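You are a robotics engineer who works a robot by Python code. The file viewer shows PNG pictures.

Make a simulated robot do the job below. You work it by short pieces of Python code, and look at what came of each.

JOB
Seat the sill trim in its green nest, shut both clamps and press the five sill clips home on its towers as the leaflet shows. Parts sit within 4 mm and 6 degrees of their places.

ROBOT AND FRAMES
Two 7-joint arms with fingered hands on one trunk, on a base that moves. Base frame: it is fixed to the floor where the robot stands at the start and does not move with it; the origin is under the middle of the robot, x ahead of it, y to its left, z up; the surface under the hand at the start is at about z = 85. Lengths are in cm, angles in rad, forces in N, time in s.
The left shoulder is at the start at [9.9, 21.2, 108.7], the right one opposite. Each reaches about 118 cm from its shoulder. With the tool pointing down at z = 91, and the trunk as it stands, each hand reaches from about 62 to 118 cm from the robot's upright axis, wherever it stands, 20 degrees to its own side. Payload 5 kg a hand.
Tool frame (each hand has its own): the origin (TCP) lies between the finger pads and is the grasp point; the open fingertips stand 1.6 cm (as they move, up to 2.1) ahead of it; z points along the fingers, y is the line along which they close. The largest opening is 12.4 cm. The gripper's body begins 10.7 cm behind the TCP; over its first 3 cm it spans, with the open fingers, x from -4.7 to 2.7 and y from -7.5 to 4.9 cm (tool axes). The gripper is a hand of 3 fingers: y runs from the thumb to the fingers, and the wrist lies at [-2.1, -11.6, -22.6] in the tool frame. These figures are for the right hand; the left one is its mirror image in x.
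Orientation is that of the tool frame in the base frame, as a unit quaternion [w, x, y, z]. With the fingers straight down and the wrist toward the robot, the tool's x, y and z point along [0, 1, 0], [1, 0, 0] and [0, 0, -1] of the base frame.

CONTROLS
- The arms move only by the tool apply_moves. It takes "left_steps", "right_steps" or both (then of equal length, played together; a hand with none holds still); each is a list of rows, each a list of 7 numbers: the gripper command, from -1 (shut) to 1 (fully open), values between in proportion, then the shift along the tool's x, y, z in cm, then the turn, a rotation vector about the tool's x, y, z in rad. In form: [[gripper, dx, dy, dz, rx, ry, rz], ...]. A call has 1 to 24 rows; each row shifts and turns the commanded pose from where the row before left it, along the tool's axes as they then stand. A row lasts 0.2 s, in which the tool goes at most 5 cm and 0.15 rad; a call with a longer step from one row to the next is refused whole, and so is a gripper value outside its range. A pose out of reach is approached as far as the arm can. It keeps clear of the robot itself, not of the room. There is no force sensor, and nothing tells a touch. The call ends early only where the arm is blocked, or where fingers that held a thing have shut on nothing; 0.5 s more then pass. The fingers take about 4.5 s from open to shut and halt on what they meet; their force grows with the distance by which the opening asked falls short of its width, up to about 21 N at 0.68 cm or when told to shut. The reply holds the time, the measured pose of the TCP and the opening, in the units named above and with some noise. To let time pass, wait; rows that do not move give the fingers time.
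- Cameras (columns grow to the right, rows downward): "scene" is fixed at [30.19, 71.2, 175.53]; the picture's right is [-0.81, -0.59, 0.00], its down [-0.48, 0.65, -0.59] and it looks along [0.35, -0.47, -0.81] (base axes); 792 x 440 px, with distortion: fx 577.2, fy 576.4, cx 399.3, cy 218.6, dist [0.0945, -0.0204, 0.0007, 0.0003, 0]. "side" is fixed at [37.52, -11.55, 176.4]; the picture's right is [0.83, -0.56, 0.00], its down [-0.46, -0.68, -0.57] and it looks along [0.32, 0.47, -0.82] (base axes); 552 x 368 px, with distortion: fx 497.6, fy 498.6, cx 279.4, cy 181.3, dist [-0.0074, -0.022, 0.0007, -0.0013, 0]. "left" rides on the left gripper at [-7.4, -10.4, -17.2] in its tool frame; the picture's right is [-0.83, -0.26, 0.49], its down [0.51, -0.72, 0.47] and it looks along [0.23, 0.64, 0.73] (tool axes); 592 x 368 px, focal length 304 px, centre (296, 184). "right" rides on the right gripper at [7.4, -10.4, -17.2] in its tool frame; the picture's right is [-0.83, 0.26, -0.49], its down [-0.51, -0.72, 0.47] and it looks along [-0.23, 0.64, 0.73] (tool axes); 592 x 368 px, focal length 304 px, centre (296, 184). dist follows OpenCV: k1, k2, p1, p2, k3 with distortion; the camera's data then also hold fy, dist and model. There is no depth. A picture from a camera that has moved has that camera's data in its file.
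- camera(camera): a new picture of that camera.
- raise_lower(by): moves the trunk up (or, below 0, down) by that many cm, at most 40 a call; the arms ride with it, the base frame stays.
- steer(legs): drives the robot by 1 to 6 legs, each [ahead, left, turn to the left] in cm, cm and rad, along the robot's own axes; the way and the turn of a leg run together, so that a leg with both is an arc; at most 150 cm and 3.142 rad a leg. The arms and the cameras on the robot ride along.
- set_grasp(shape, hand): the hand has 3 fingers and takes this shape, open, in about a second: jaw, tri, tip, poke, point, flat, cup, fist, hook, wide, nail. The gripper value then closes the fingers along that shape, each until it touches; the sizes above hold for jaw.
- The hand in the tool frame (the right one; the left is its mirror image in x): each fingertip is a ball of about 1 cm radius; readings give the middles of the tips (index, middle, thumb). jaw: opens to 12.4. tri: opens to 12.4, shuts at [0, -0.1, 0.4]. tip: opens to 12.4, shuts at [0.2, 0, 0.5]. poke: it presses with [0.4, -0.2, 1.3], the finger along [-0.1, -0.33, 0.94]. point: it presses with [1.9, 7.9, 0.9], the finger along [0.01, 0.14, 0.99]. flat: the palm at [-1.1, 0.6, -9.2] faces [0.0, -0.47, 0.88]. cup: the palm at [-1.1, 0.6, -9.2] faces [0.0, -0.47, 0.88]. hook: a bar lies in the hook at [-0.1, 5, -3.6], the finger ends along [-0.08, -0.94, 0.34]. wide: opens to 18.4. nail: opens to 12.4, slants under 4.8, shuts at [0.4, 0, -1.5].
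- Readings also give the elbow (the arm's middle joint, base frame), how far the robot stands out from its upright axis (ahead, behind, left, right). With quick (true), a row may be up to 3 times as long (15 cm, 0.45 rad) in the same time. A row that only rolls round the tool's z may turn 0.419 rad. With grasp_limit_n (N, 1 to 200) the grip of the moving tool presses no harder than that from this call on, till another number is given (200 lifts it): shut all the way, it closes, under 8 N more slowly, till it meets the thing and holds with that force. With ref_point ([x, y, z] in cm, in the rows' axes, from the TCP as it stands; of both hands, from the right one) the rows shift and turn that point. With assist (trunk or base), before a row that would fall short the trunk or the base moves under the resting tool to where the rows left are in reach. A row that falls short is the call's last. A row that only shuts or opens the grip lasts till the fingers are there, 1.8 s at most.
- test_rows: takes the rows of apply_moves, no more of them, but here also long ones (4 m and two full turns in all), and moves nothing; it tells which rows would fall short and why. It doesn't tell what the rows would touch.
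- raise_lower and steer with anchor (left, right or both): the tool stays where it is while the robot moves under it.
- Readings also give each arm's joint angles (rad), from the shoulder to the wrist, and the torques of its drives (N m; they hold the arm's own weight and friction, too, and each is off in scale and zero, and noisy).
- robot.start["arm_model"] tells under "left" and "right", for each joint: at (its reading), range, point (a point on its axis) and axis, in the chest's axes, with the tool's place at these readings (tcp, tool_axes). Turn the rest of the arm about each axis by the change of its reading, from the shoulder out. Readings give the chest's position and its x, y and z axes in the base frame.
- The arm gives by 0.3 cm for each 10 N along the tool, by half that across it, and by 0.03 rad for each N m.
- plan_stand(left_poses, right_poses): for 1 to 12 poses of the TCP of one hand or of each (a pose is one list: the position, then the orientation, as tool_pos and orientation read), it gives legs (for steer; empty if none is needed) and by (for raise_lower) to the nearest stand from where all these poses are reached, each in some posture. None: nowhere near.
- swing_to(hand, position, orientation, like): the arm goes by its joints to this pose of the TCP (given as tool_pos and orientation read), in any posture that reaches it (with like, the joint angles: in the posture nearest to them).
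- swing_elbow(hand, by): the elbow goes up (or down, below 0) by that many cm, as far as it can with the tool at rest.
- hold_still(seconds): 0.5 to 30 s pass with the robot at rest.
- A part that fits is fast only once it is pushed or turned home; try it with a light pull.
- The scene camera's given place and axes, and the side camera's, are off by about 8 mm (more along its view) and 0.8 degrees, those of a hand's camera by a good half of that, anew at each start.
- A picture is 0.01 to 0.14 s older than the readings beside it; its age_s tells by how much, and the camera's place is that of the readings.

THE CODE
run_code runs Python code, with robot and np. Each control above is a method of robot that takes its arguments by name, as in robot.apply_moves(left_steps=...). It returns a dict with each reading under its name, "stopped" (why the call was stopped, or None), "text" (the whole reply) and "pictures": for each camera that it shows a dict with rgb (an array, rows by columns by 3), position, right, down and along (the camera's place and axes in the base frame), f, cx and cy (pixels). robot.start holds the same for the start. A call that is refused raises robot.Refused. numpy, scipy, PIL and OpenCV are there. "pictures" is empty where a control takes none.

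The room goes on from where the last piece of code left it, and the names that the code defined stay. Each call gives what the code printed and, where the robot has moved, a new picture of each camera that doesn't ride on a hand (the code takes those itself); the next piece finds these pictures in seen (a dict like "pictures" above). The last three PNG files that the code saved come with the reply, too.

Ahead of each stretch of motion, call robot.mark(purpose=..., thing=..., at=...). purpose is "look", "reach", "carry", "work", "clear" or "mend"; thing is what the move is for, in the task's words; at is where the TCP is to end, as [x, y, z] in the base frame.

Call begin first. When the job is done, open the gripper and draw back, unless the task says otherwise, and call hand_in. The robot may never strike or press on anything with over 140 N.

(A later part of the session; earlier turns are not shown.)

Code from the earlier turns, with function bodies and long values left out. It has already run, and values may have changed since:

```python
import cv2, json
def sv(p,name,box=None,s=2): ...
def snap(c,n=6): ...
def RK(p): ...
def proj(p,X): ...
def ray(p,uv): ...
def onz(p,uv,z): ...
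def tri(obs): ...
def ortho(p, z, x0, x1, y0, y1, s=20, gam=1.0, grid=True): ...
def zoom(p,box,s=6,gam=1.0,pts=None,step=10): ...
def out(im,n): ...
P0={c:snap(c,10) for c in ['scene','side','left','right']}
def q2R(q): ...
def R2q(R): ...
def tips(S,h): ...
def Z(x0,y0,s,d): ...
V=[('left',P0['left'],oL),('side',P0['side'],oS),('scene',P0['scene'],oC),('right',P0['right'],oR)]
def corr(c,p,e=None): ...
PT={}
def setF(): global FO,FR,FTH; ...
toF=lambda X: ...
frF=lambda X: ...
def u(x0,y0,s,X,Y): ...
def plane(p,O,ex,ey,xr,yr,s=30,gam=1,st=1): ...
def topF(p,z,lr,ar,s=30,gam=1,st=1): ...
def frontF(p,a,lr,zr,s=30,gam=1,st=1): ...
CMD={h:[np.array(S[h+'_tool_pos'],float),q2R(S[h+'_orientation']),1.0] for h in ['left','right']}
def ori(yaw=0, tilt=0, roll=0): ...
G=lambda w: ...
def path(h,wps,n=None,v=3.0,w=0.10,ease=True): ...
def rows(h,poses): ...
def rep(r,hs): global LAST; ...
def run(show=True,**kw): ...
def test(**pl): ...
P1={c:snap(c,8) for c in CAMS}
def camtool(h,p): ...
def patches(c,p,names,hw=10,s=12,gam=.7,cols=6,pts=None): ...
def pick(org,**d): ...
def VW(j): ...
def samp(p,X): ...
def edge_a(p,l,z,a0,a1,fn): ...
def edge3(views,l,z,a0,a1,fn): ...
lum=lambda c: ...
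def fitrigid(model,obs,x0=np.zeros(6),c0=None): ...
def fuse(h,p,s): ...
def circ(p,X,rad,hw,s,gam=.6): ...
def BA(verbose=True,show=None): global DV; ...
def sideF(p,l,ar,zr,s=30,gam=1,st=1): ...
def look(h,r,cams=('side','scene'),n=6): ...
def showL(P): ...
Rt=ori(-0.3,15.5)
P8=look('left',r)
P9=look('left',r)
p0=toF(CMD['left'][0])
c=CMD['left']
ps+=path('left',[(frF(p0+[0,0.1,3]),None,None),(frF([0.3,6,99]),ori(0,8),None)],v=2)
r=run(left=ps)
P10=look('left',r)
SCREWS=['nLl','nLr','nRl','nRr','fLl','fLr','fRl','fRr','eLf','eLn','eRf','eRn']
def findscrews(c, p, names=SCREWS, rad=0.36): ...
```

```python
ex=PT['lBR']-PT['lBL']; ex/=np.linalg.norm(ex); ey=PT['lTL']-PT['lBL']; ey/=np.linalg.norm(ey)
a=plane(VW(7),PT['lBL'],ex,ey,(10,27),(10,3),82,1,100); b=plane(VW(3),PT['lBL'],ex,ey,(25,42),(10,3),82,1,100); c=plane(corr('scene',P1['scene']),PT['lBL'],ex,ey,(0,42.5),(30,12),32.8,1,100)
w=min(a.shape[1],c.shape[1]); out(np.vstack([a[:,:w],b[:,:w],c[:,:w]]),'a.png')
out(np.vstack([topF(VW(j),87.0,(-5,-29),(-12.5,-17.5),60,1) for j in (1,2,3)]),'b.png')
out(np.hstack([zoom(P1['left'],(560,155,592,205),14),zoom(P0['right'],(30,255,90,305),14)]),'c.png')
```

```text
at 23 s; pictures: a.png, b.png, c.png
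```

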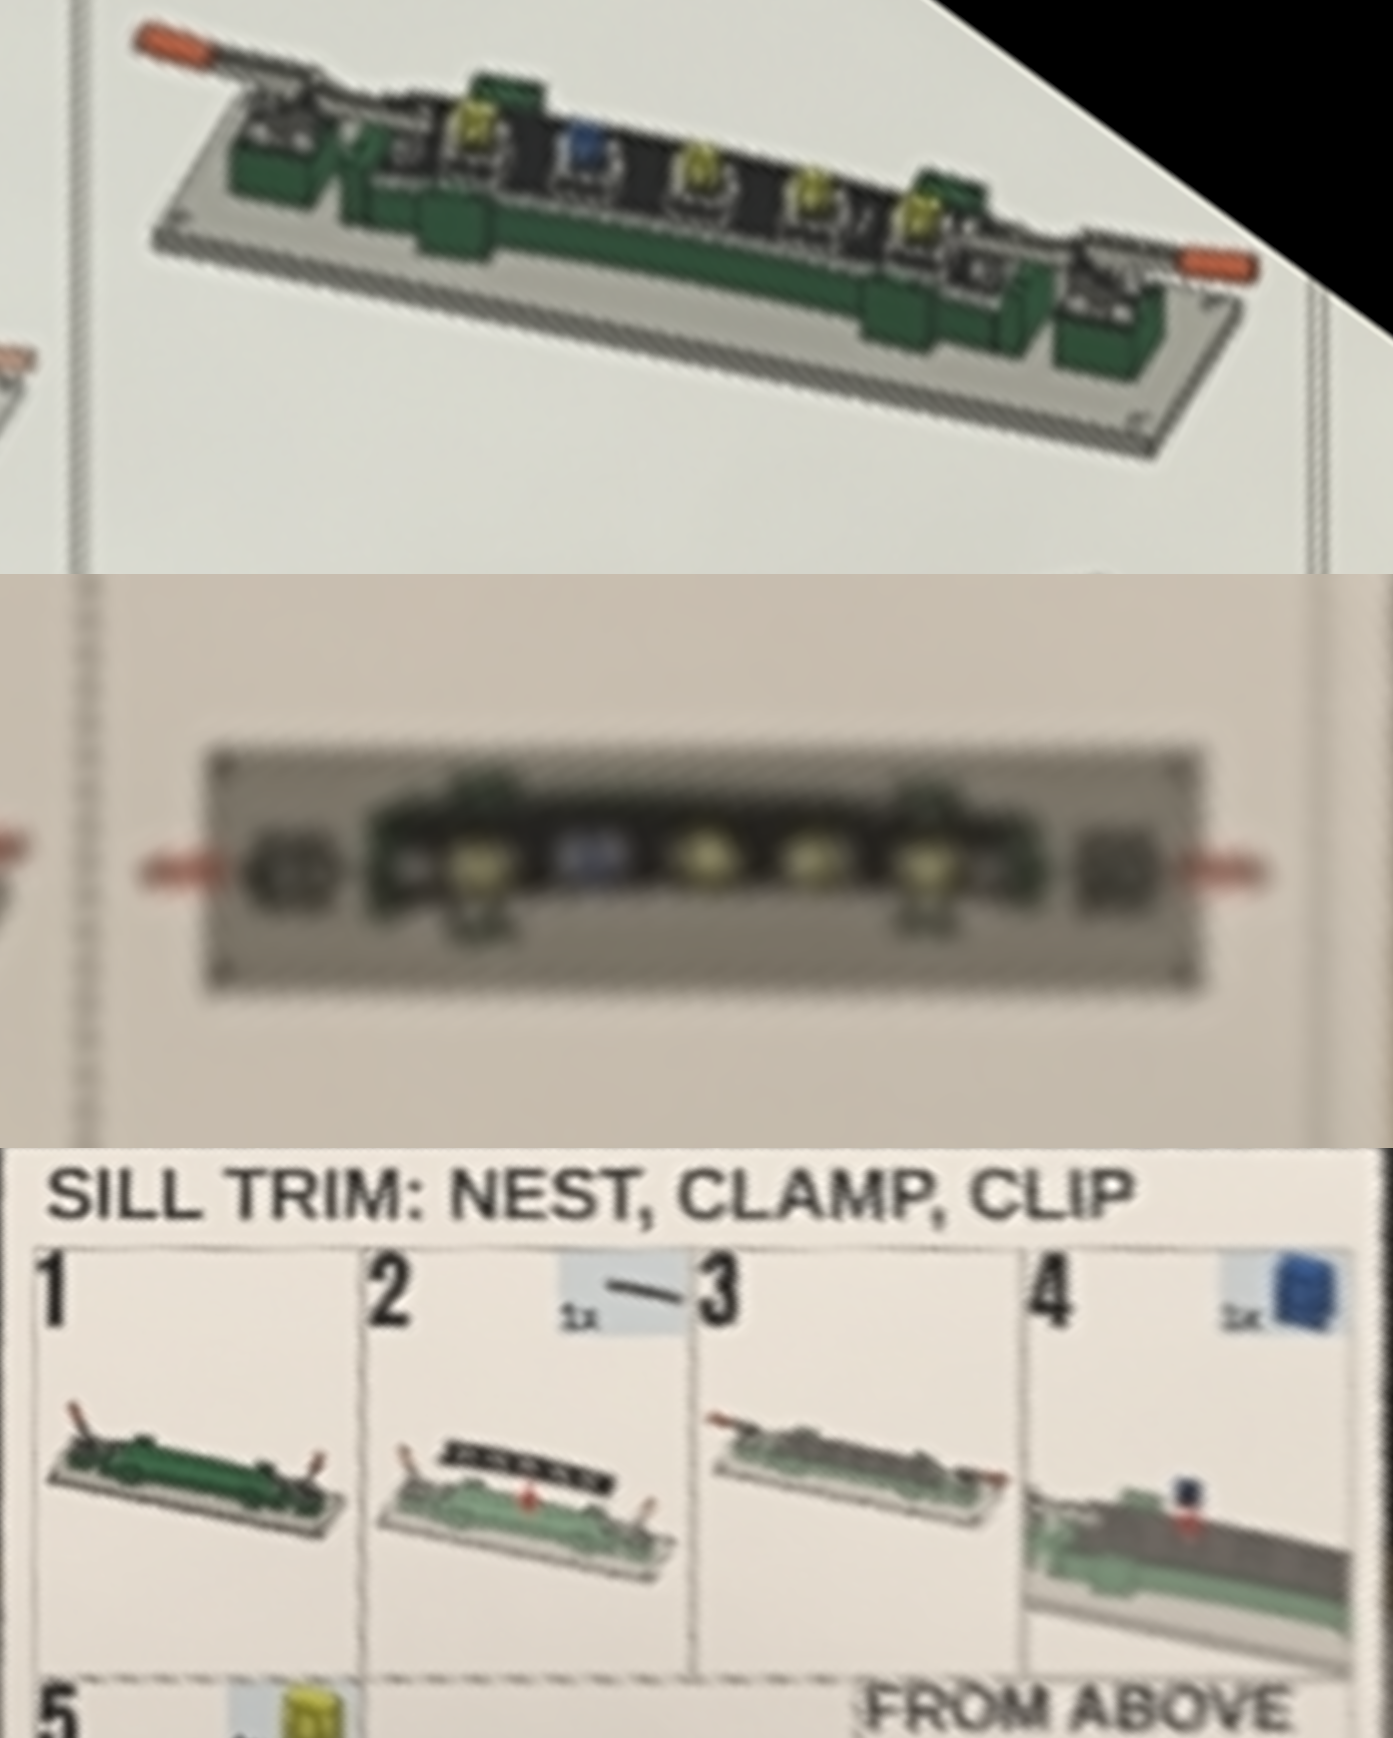

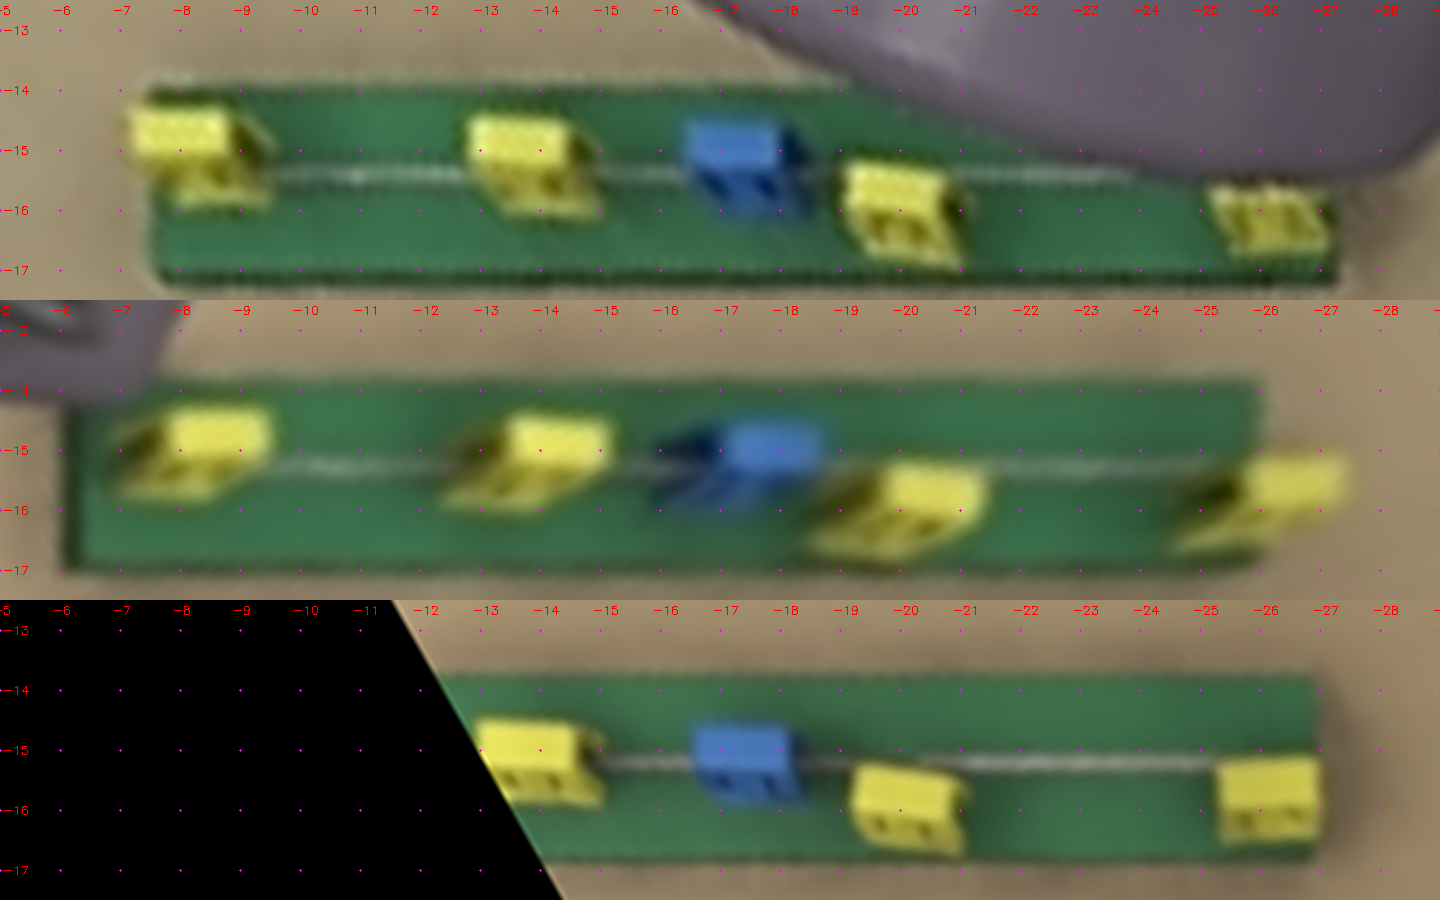

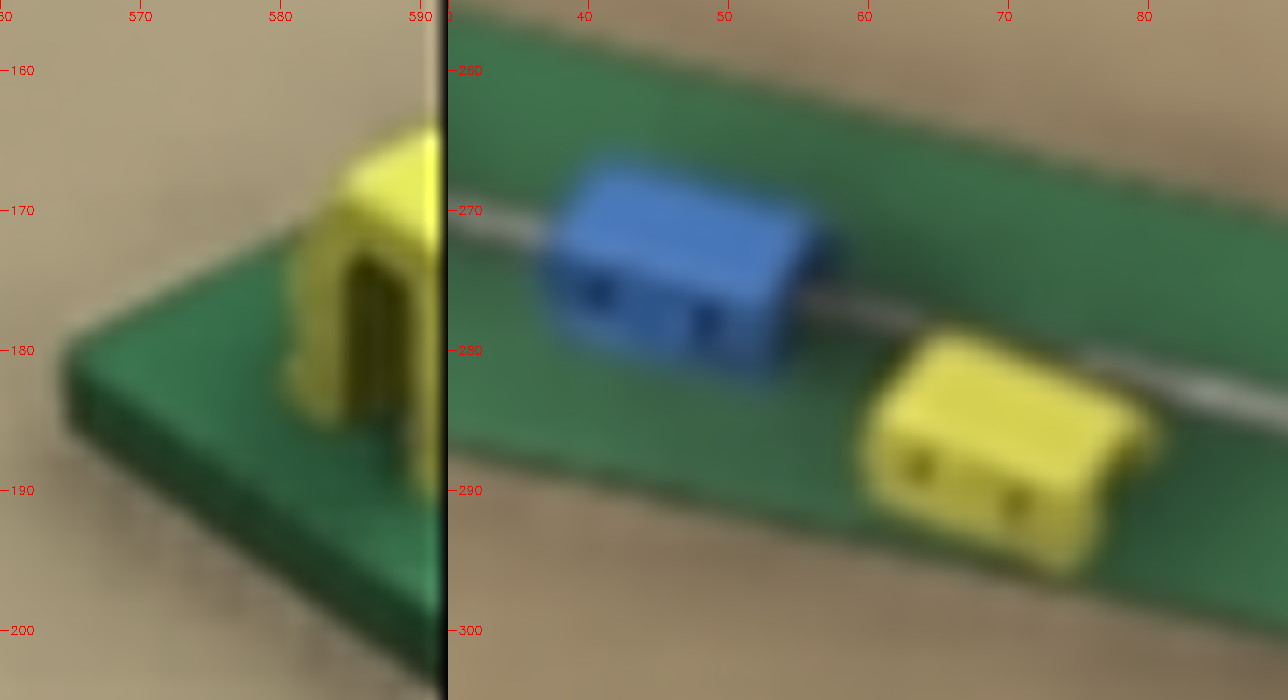

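```python
robot.mark(purpose='reach',thing='clamps',at=frF([0,18.7,96.7]).round(1).tolist())
r=robot.set_grasp(shape='tip',hand='left'); CMD['left'][2]=1.0; rep(r,['left'])
r=robot.set_grasp(shape='tip',hand='right'); CMD['right'][2]=1.0; rep(r,['right'])
def hpose(sg,phi,d=1.12,along=5.3,roll=None):
    f=np.radians(phi); u_=np.array([np.cos(f),np.sin(f)]); n_=np.array([-np.sin(f),np.cos(f)])
    c=np.array([18.6,90.5])+along*u_+(0.69+d)*n_
    R=ori(0,3,sg*(15*np.clip(phi/67,0,1) if roll is None else roll))
    return frF([0.05,sg*c[0],c[1]])-R@np.array([-sg*0.2,0,0.5]),R
for h,sg in [('left',1),('right',-1)]:
    p,R=hpose(sg,67,1.5); print(toF(p),R[:,2]@FR)
    test(**{h:path(h,[(p+[0,0,3.5],R,-1),(p,R,-1)]+[hpose(sg,f)+(-1,) for f in (50,30,10,-3)])})
```

```text
t 23.8 stopped None
left F [ 0.09  6.   98.97] err(F) [-0.22  0.01 -0.03] rot [ 0.002 -0.     0.004] gap 11.62 tips [[0.08, 6.92, 0.44], [1.29, -0.35, -5.36], [-0.03, -7.08, 0.2]]
  q [1.353, 0.988, -0.166, 1.967, 0.834, -1.66, 0.541] tq [37.85, 24.51, 18.31, 6.98, -0.8, 1.26, -0.04]
t 24.7 stopped None
right F [-15.46 -34.55 113.29] err(F) [-0.   -0.01  0.01] rot [0. 0. 0.] gap 11.61 tips [[0.07, 7.15, 0.31], [-1.25, -0.36, -5.57], [-0.02, -7.19, 0.22]]
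  q [2.267, 0.403, -1.019, 1.955, 1.147, -2.011, 1.306] tq [49.78, 3.43, 25.59, -3.17, -1.2, 0.27, -0.19]
[ 0.02201457 18.71874499 96.76837079] [ 0.05055265  0.25881905 -0.96460206]
every row is in reach
left fingertips at the last pose, as now bent (base frame): [[78.1, 65.1, 92.4], [70.4, 65.0, 98.2], [64.2, 62.5, 91.9]]
[  0.02201457 -18.71874499  96.76837079] [ 0.05055265 -0.25881905 -0.96460206]
every row is in reach
right fingertips at the last pose, as now bent (base frame): [[87.3, 17.6, 92.6], [79.9, 14.9, 98.1], [73.3, 15.0, 91.9]]
at 25 s; pictures: scene, side
```

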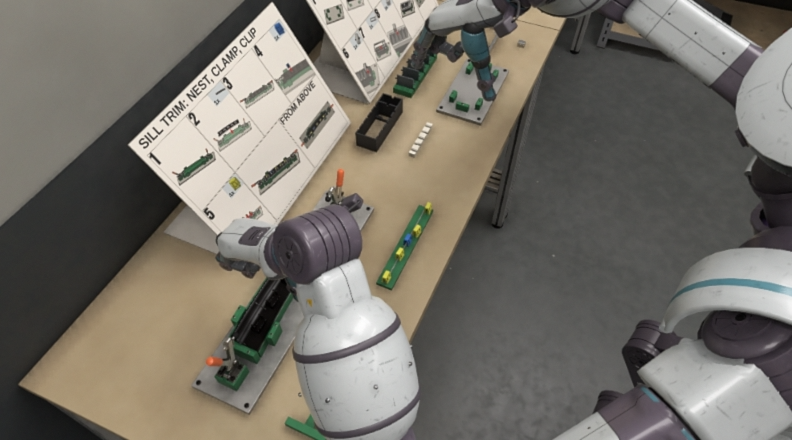

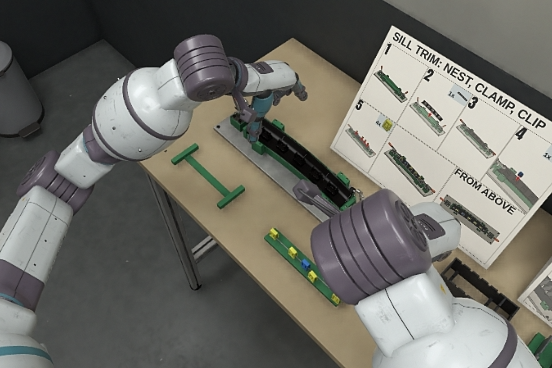

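```python
pl={}
for h,sg in [('left',1),('right',-1)]:
    p,R=hpose(sg,67,1.5)
    pl[h]=path(h,[(p+FR@np.array([0,-sg*0.3,2.8]),R,-1)],n=23)
r=run(**pl,grasp_limit_n=200)
P11=look('left',r); P11.update(look('right',r,()))
def show2(P):
    out(np.vstack([zoom(corr(h,P[h]),(0,0,592,368),2.3,0.6,np.vstack([P[h]['tips'],[PT[k] for k in SCREWS+['hL','hR']]]),20) for h in ['left','right']]),'a.png')
    rr=[]
    for h in ['left','right']:
        ims=[]
        for c in ['side','scene']:
            q=corr(c,P[c]); uv=proj(q,P[h]['tp'])[0].round().astype(int); ims.append(zoom(q,(uv[0]-55,uv[1]-45,uv[0]+55,uv[1]+45),6,0.6,P[h]['tips']))
        rr.append(np.hstack(ims))
    out(np.vstack(rr),'b.png')
show2(P11)
```

```text
t 31.9 stopped None
left F [-0.13 18.56 99.49] err(F) [-0.15  0.15 -0.08] rot [0.002 0.001 0.004] gap 8.38 tips [[0.02, 6.27, 0.5], [1.37, -0.37, -5.72], [0.0, -3.38, 0.25]]
  q [1.368, 1.138, -0.204, 1.862, 0.813, -1.684, 0.312] tq [34.6, 27.74, 20.24, 4.29, -1.13, 1.16, 0.02]
right F [  0.02 -18.5   99.52] err(F) [-0.   -0.08 -0.05] rot [-0.     0.     0.004] gap 0.0 tips [[0.36, 0.64, 0.59], [-1.35, -0.42, -6.36], [0.01, -1.07, 0.23]]
  q [2.379, 0.049, -1.52, 1.485, 1.002, -1.63, 1.134] tq [56.56, 8.01, 28.9, -3.64, -1.63, 0.15, -0.05]
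tcp [-0.04 18.48 99.51] cmd [ 0.02 18.42 99.57] tips [[6.24, 18.6, 99.35], [-0.71, 18.31, 105.37], [-3.41, 18.56, 99.1]]
tcp [ -0.04 -18.51  99.46] cmd [  0.02 -18.42  99.57] tips [[0.64, -18.32, 98.84], [-0.8, -18.18, 105.92], [-1.09, -18.56, 99.18]]
at 33 s; pictures: scene, side, a.png, b.png
```

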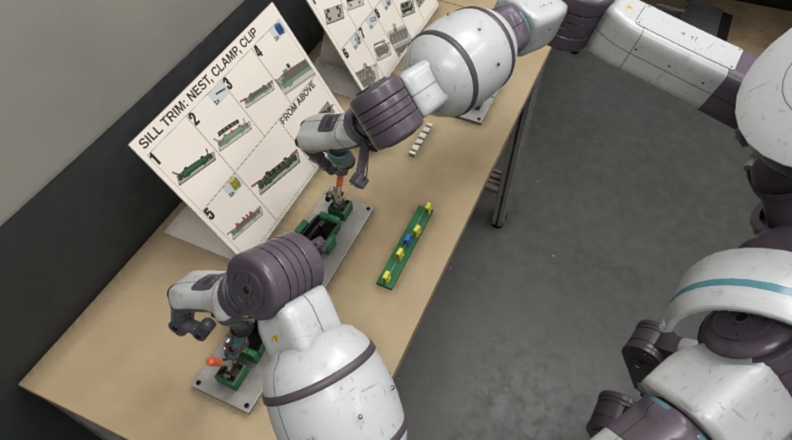

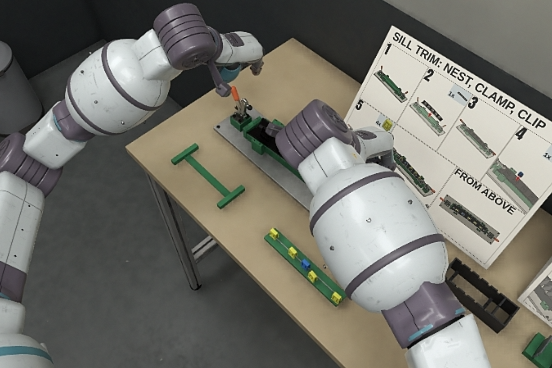

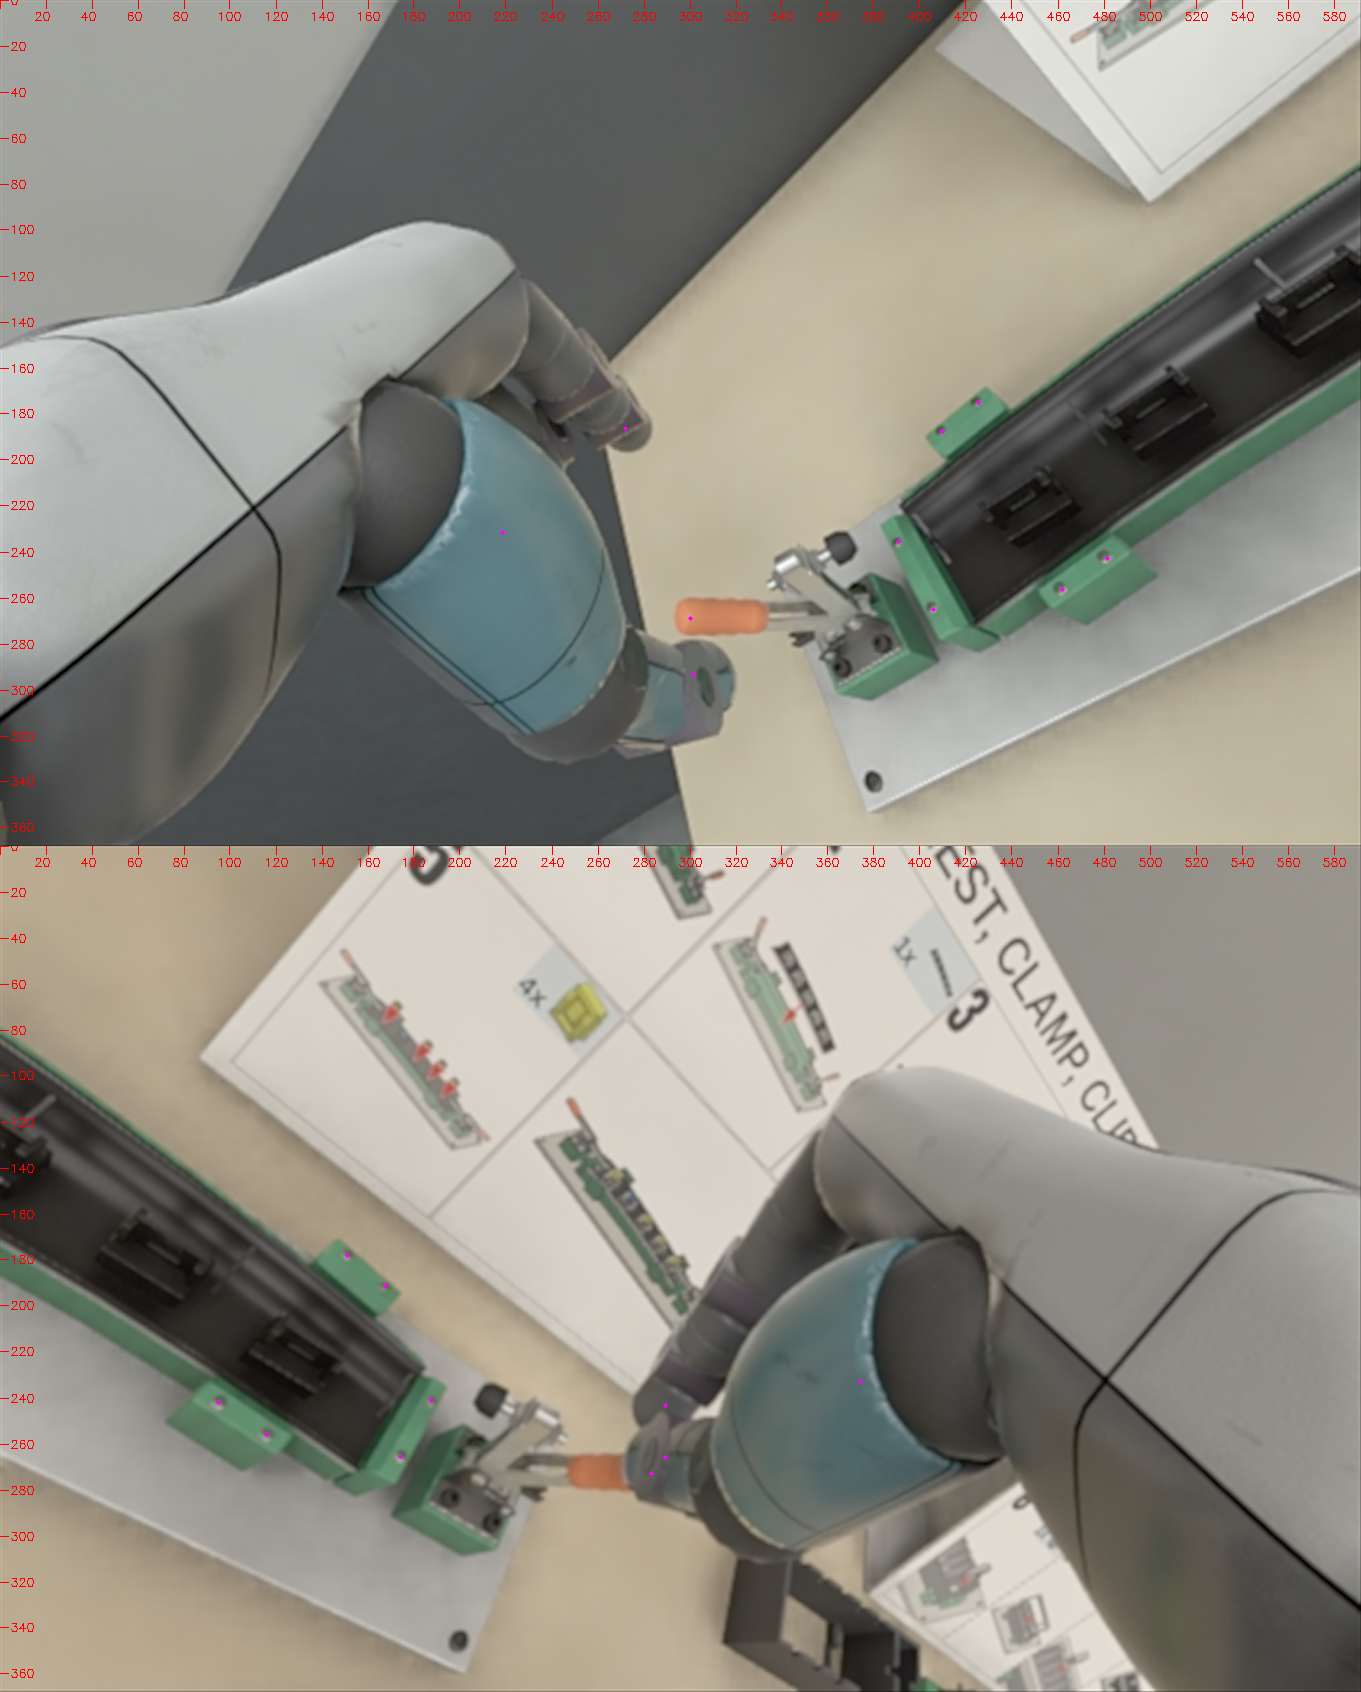

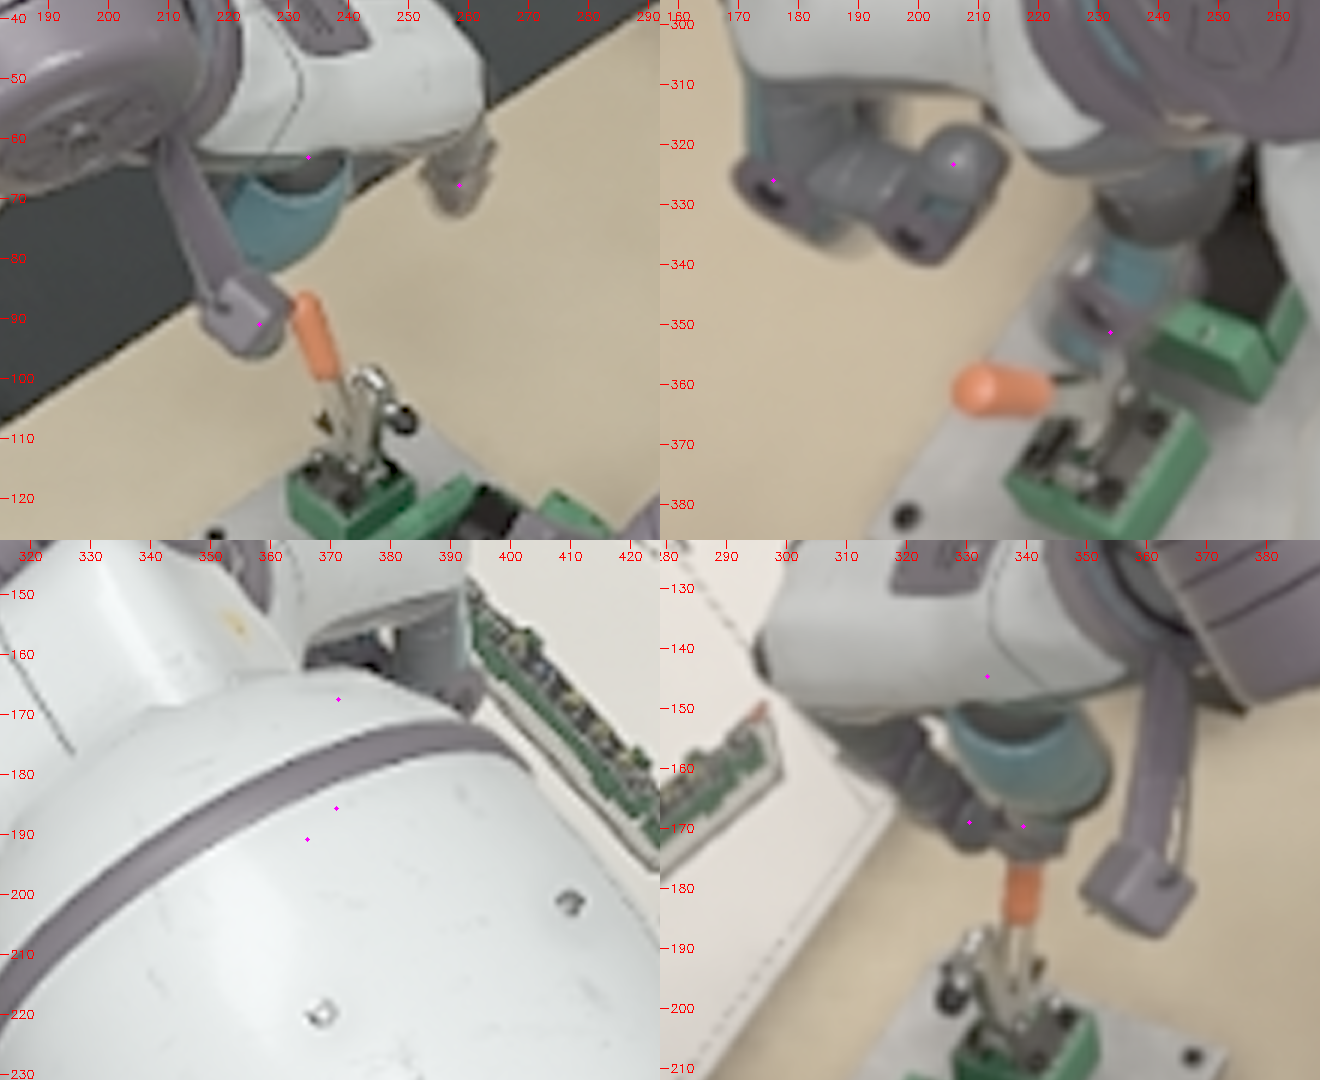

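```python
print(r['text'])
r=run(left=[tuple(CMD['left'])]*2,grasp_limit_n=200)
P12=look('left',r); showL(P12)
```

```text
time_s: 31.9
left_tool_pos: [72.35, 58.31, 99.49]
left_orientation: [-0.085, 0.632, 0.763, 0.103]
left_finger_gap: 8.38
left_shape: tip
left_fingertips: [[0.02, 6.27, 0.5], [1.37, -0.37, -5.72], [0.0, -3.38, 0.25]]
left_joint angles: [1.368, 1.138, -0.204, 1.862, 0.813, -1.684, 0.312]
left_joint torques: [34.6, 27.74, 20.24, 4.29, -1.13, 1.16, 0.02]
left_elbow: [26.29, 64.37, 95.59]
right_tool_pos: [79.27, 21.9, 99.52]
right_orientation: [0.117, 0.638, 0.759, -0.063]
right_finger_gap: 0.0
right_shape: tip
right_fingertips: [[0.36, 0.64, 0.59], [-1.35, -0.42, -6.36], [0.01, -1.07, 0.23]]
right_joint angles: [2.379, 0.049, -1.52, 1.485, 1.002, -1.63, 1.134]
right_joint torques: [56.56, 8.01, 28.9, -3.64, -1.63, 0.15, -0.05]
right_elbow: [56.86, -20.0, 117.13]
left joints allow a turn about the tool's z of: [3.316, -0.873]
right joints allow a turn about the tool's z of: [1.396, -2.443]
trunk travel left (down, up): [-27.6, 28.7]
robot x, y, heading: [0.21, 0.34, -0.001]
stands out: [83.9, 29.7, 73.3, 28.7]
chest position: [8.23, 0.11, 109.79]
chest axes: [[0.8077, 0.0, -0.5896], [0.0001, 1.0, 0.0001], [0.5896, -0.0001, 0.8077]]
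t 35.5 stopped None
left F [-0.11 18.57 99.49] err(F) [-0.14  0.15 -0.08] rot [0.001 0.004 0.004] gap 0.59 tips [[-0.16, 1.86, 0.54], [1.37, -0.37, -5.72], [-0.07, -0.87, 0.44]]
  q [1.37, 1.138, -0.204, 1.862, 0.813, -1.684, 0.314] tq [36.0, 28.38, 19.66, 4.55, -1.01, 1.19, 0.01]
tcp [-0.04 18.5  99.52] cmd [ 0.02 18.42 99.57] tips [[1.85, 18.48, 99.05], [-0.71, 18.32, 105.37], [-0.89, 18.55, 99.03]]
at 35 s; pictures: scene, side, a.png, b.png
```

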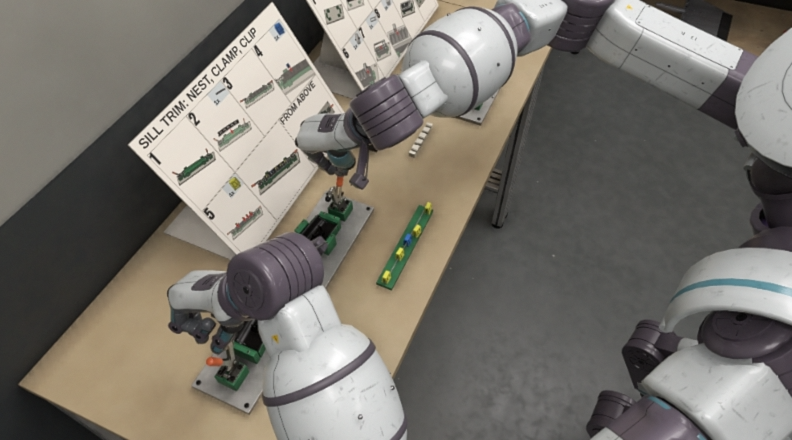

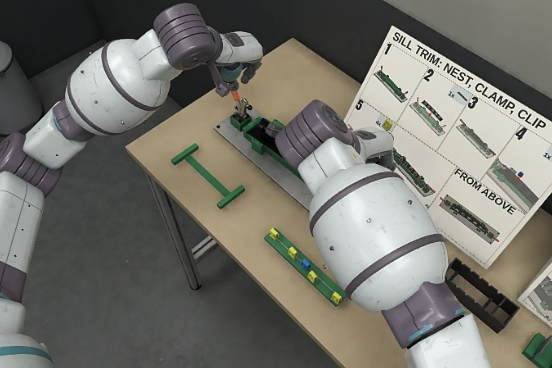

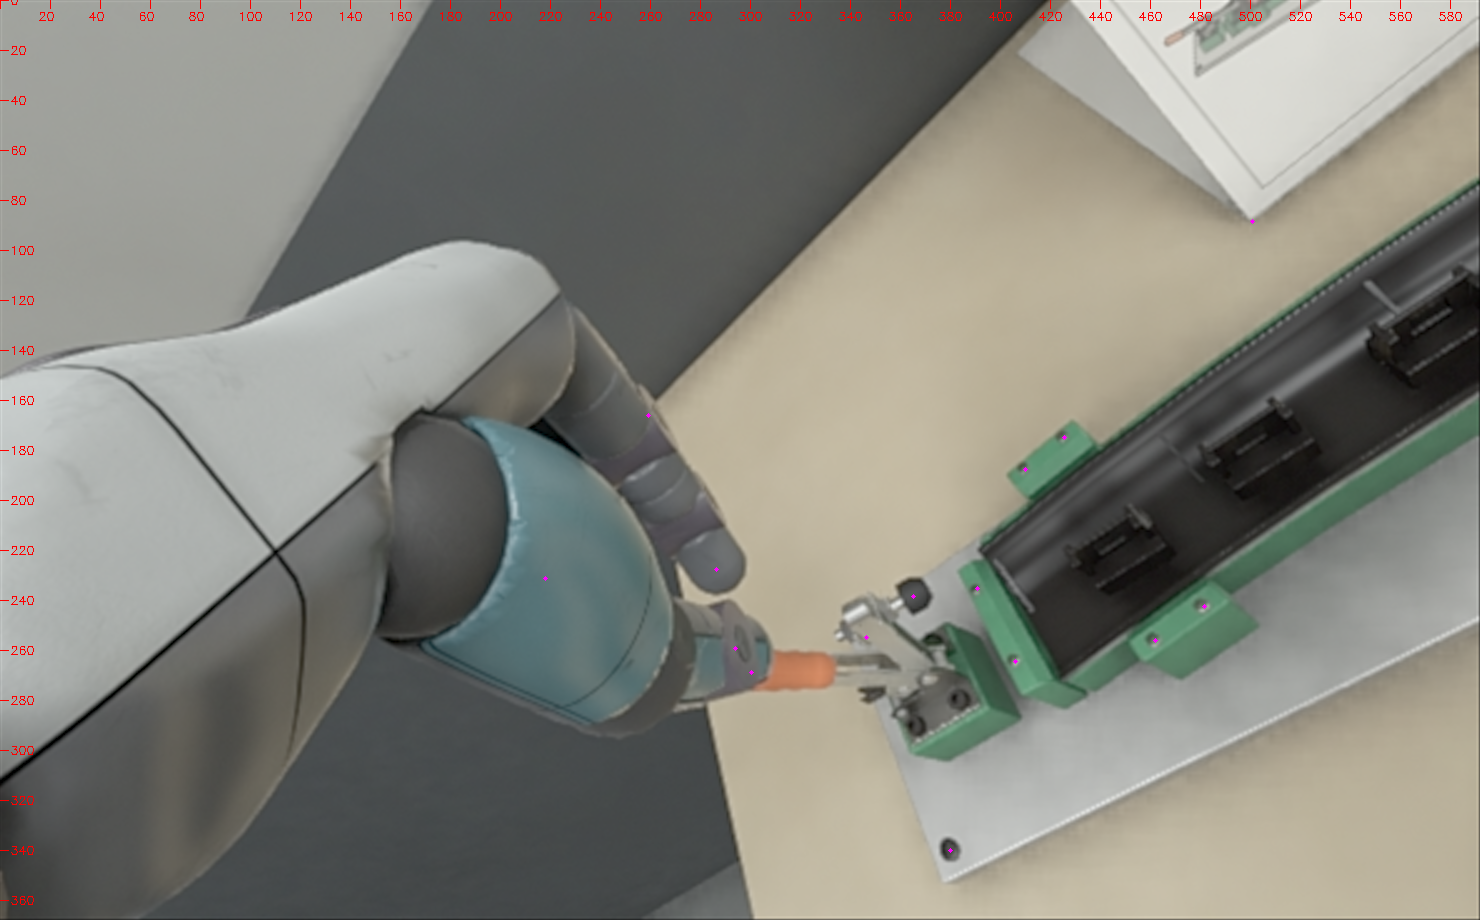

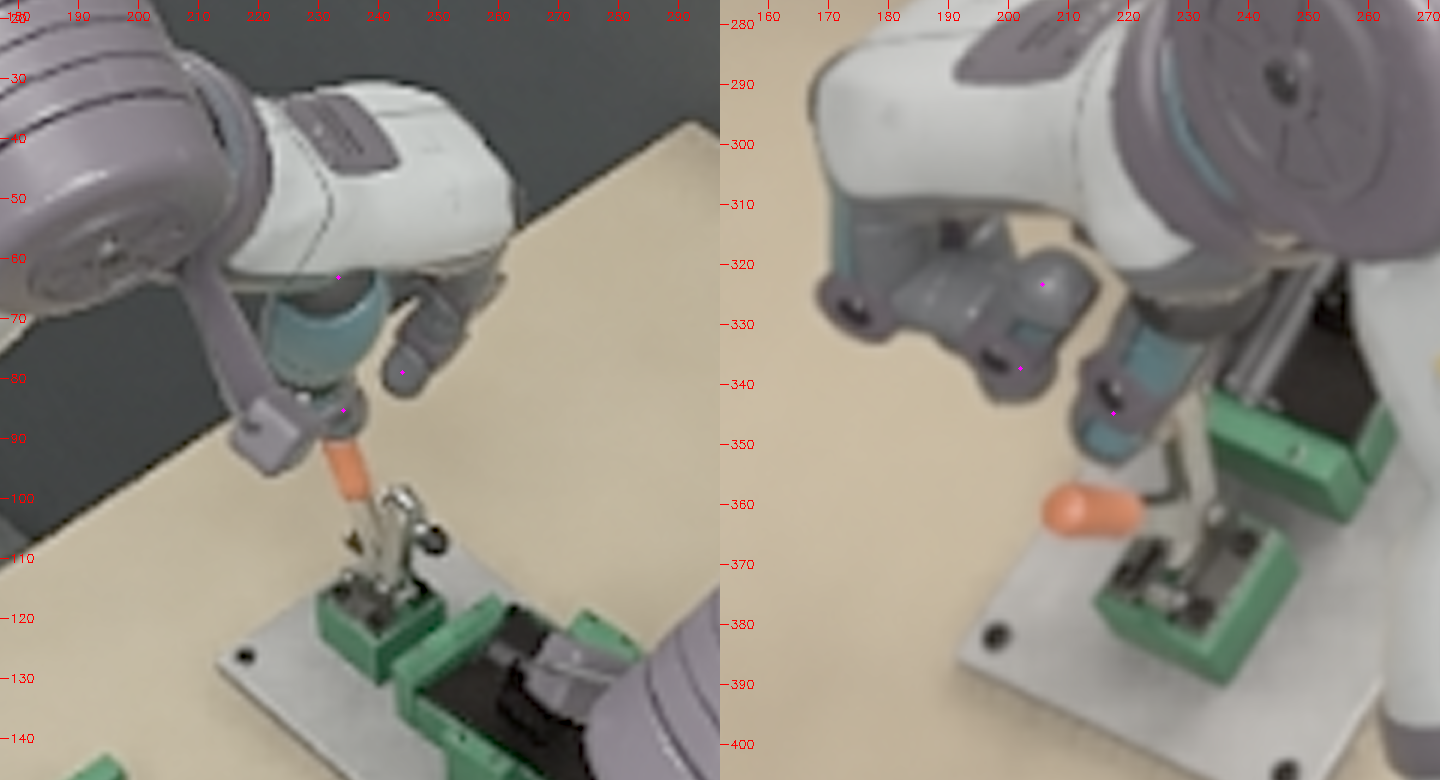

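```python
for h in ['left','right']:
    o=findscrews(h,P11[h]); V.append((h,P11[h],o)); print(h,list(o))
da=FR[:,0]*0.07
robot.mark(purpose='work',thing='right clamp',at=hpose(-1,4)[0].round(1).tolist())
p,R=hpose(-1,67,1.5)
w=[(p+da,R,-1)]+[(hpose(-1,f)[0]+da,hpose(-1,f)[1],-1) for f in (60,50,40,30,20,14)]
pr=path('right',w,n=16)
r=run(right=pr,left=[tuple(CMD['left'])]*len(pr))
P13=look('left',r); P13.update(look('right',r,())); show2(P13)
out(np.hstack([frontF(corr('right',P13['right']),0,(-11,-27),(99,86),44,.7),frontF(corr('scene',P13['scene']),0,(-11,-27),(99,86),44,.7)]),'c.png')
```

```text
left ['nLl', 'nLr', 'eLn']
right ['nRl', 'nRr', 'fRl', 'fRr', 'eRf', 'eRn']
t 39.2 stopped None
left F [-0.13 18.59 99.5 ] err(F) [-0.15  0.17 -0.07] rot [0.002 0.001 0.004] gap 0.02 tips [[-0.31, 0.95, 0.52], [1.3, -0.36, -6.46], [-0.02, -0.83, 0.35]]
  q [1.365, 1.138, -0.204, 1.862, 0.812, -1.682, 0.314] tq [36.53, 28.51, 20.3, 6.35, -1.16, 1.15, 0.07]
right F [  0.17 -23.55  94.24] err(F) [ 0.07 -0.07  0.19] rot [ 0.002 -0.002 -0.   ] gap 0.0 tips [[0.42, 0.43, 0.47], [-1.34, -0.41, -6.58], [-0.04, -1.1, 0.49]]
  q [2.264, 0.237, -1.494, 1.632, 0.97, -1.459, 1.206] tq [55.74, 4.07, 29.32, -2.7, -1.2, -0.04, -0.35]
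tcp [-0.06 18.51 99.53] cmd [ 0.02 18.42 99.57] tips [[0.92, 18.34, 99.0], [-0.75, 18.08, 106.08], [-0.87, 18.59, 99.15]]
tcp [  0.15 -23.63  94.16] cmd [  0.09 -23.48  94.05] tips [[0.6, -23.24, 93.69], [-0.59, -24.59, 100.78], [-0.93, -23.7, 93.62]]
at 39 s; pictures: scene, side, a.png, b.png, c.png
```

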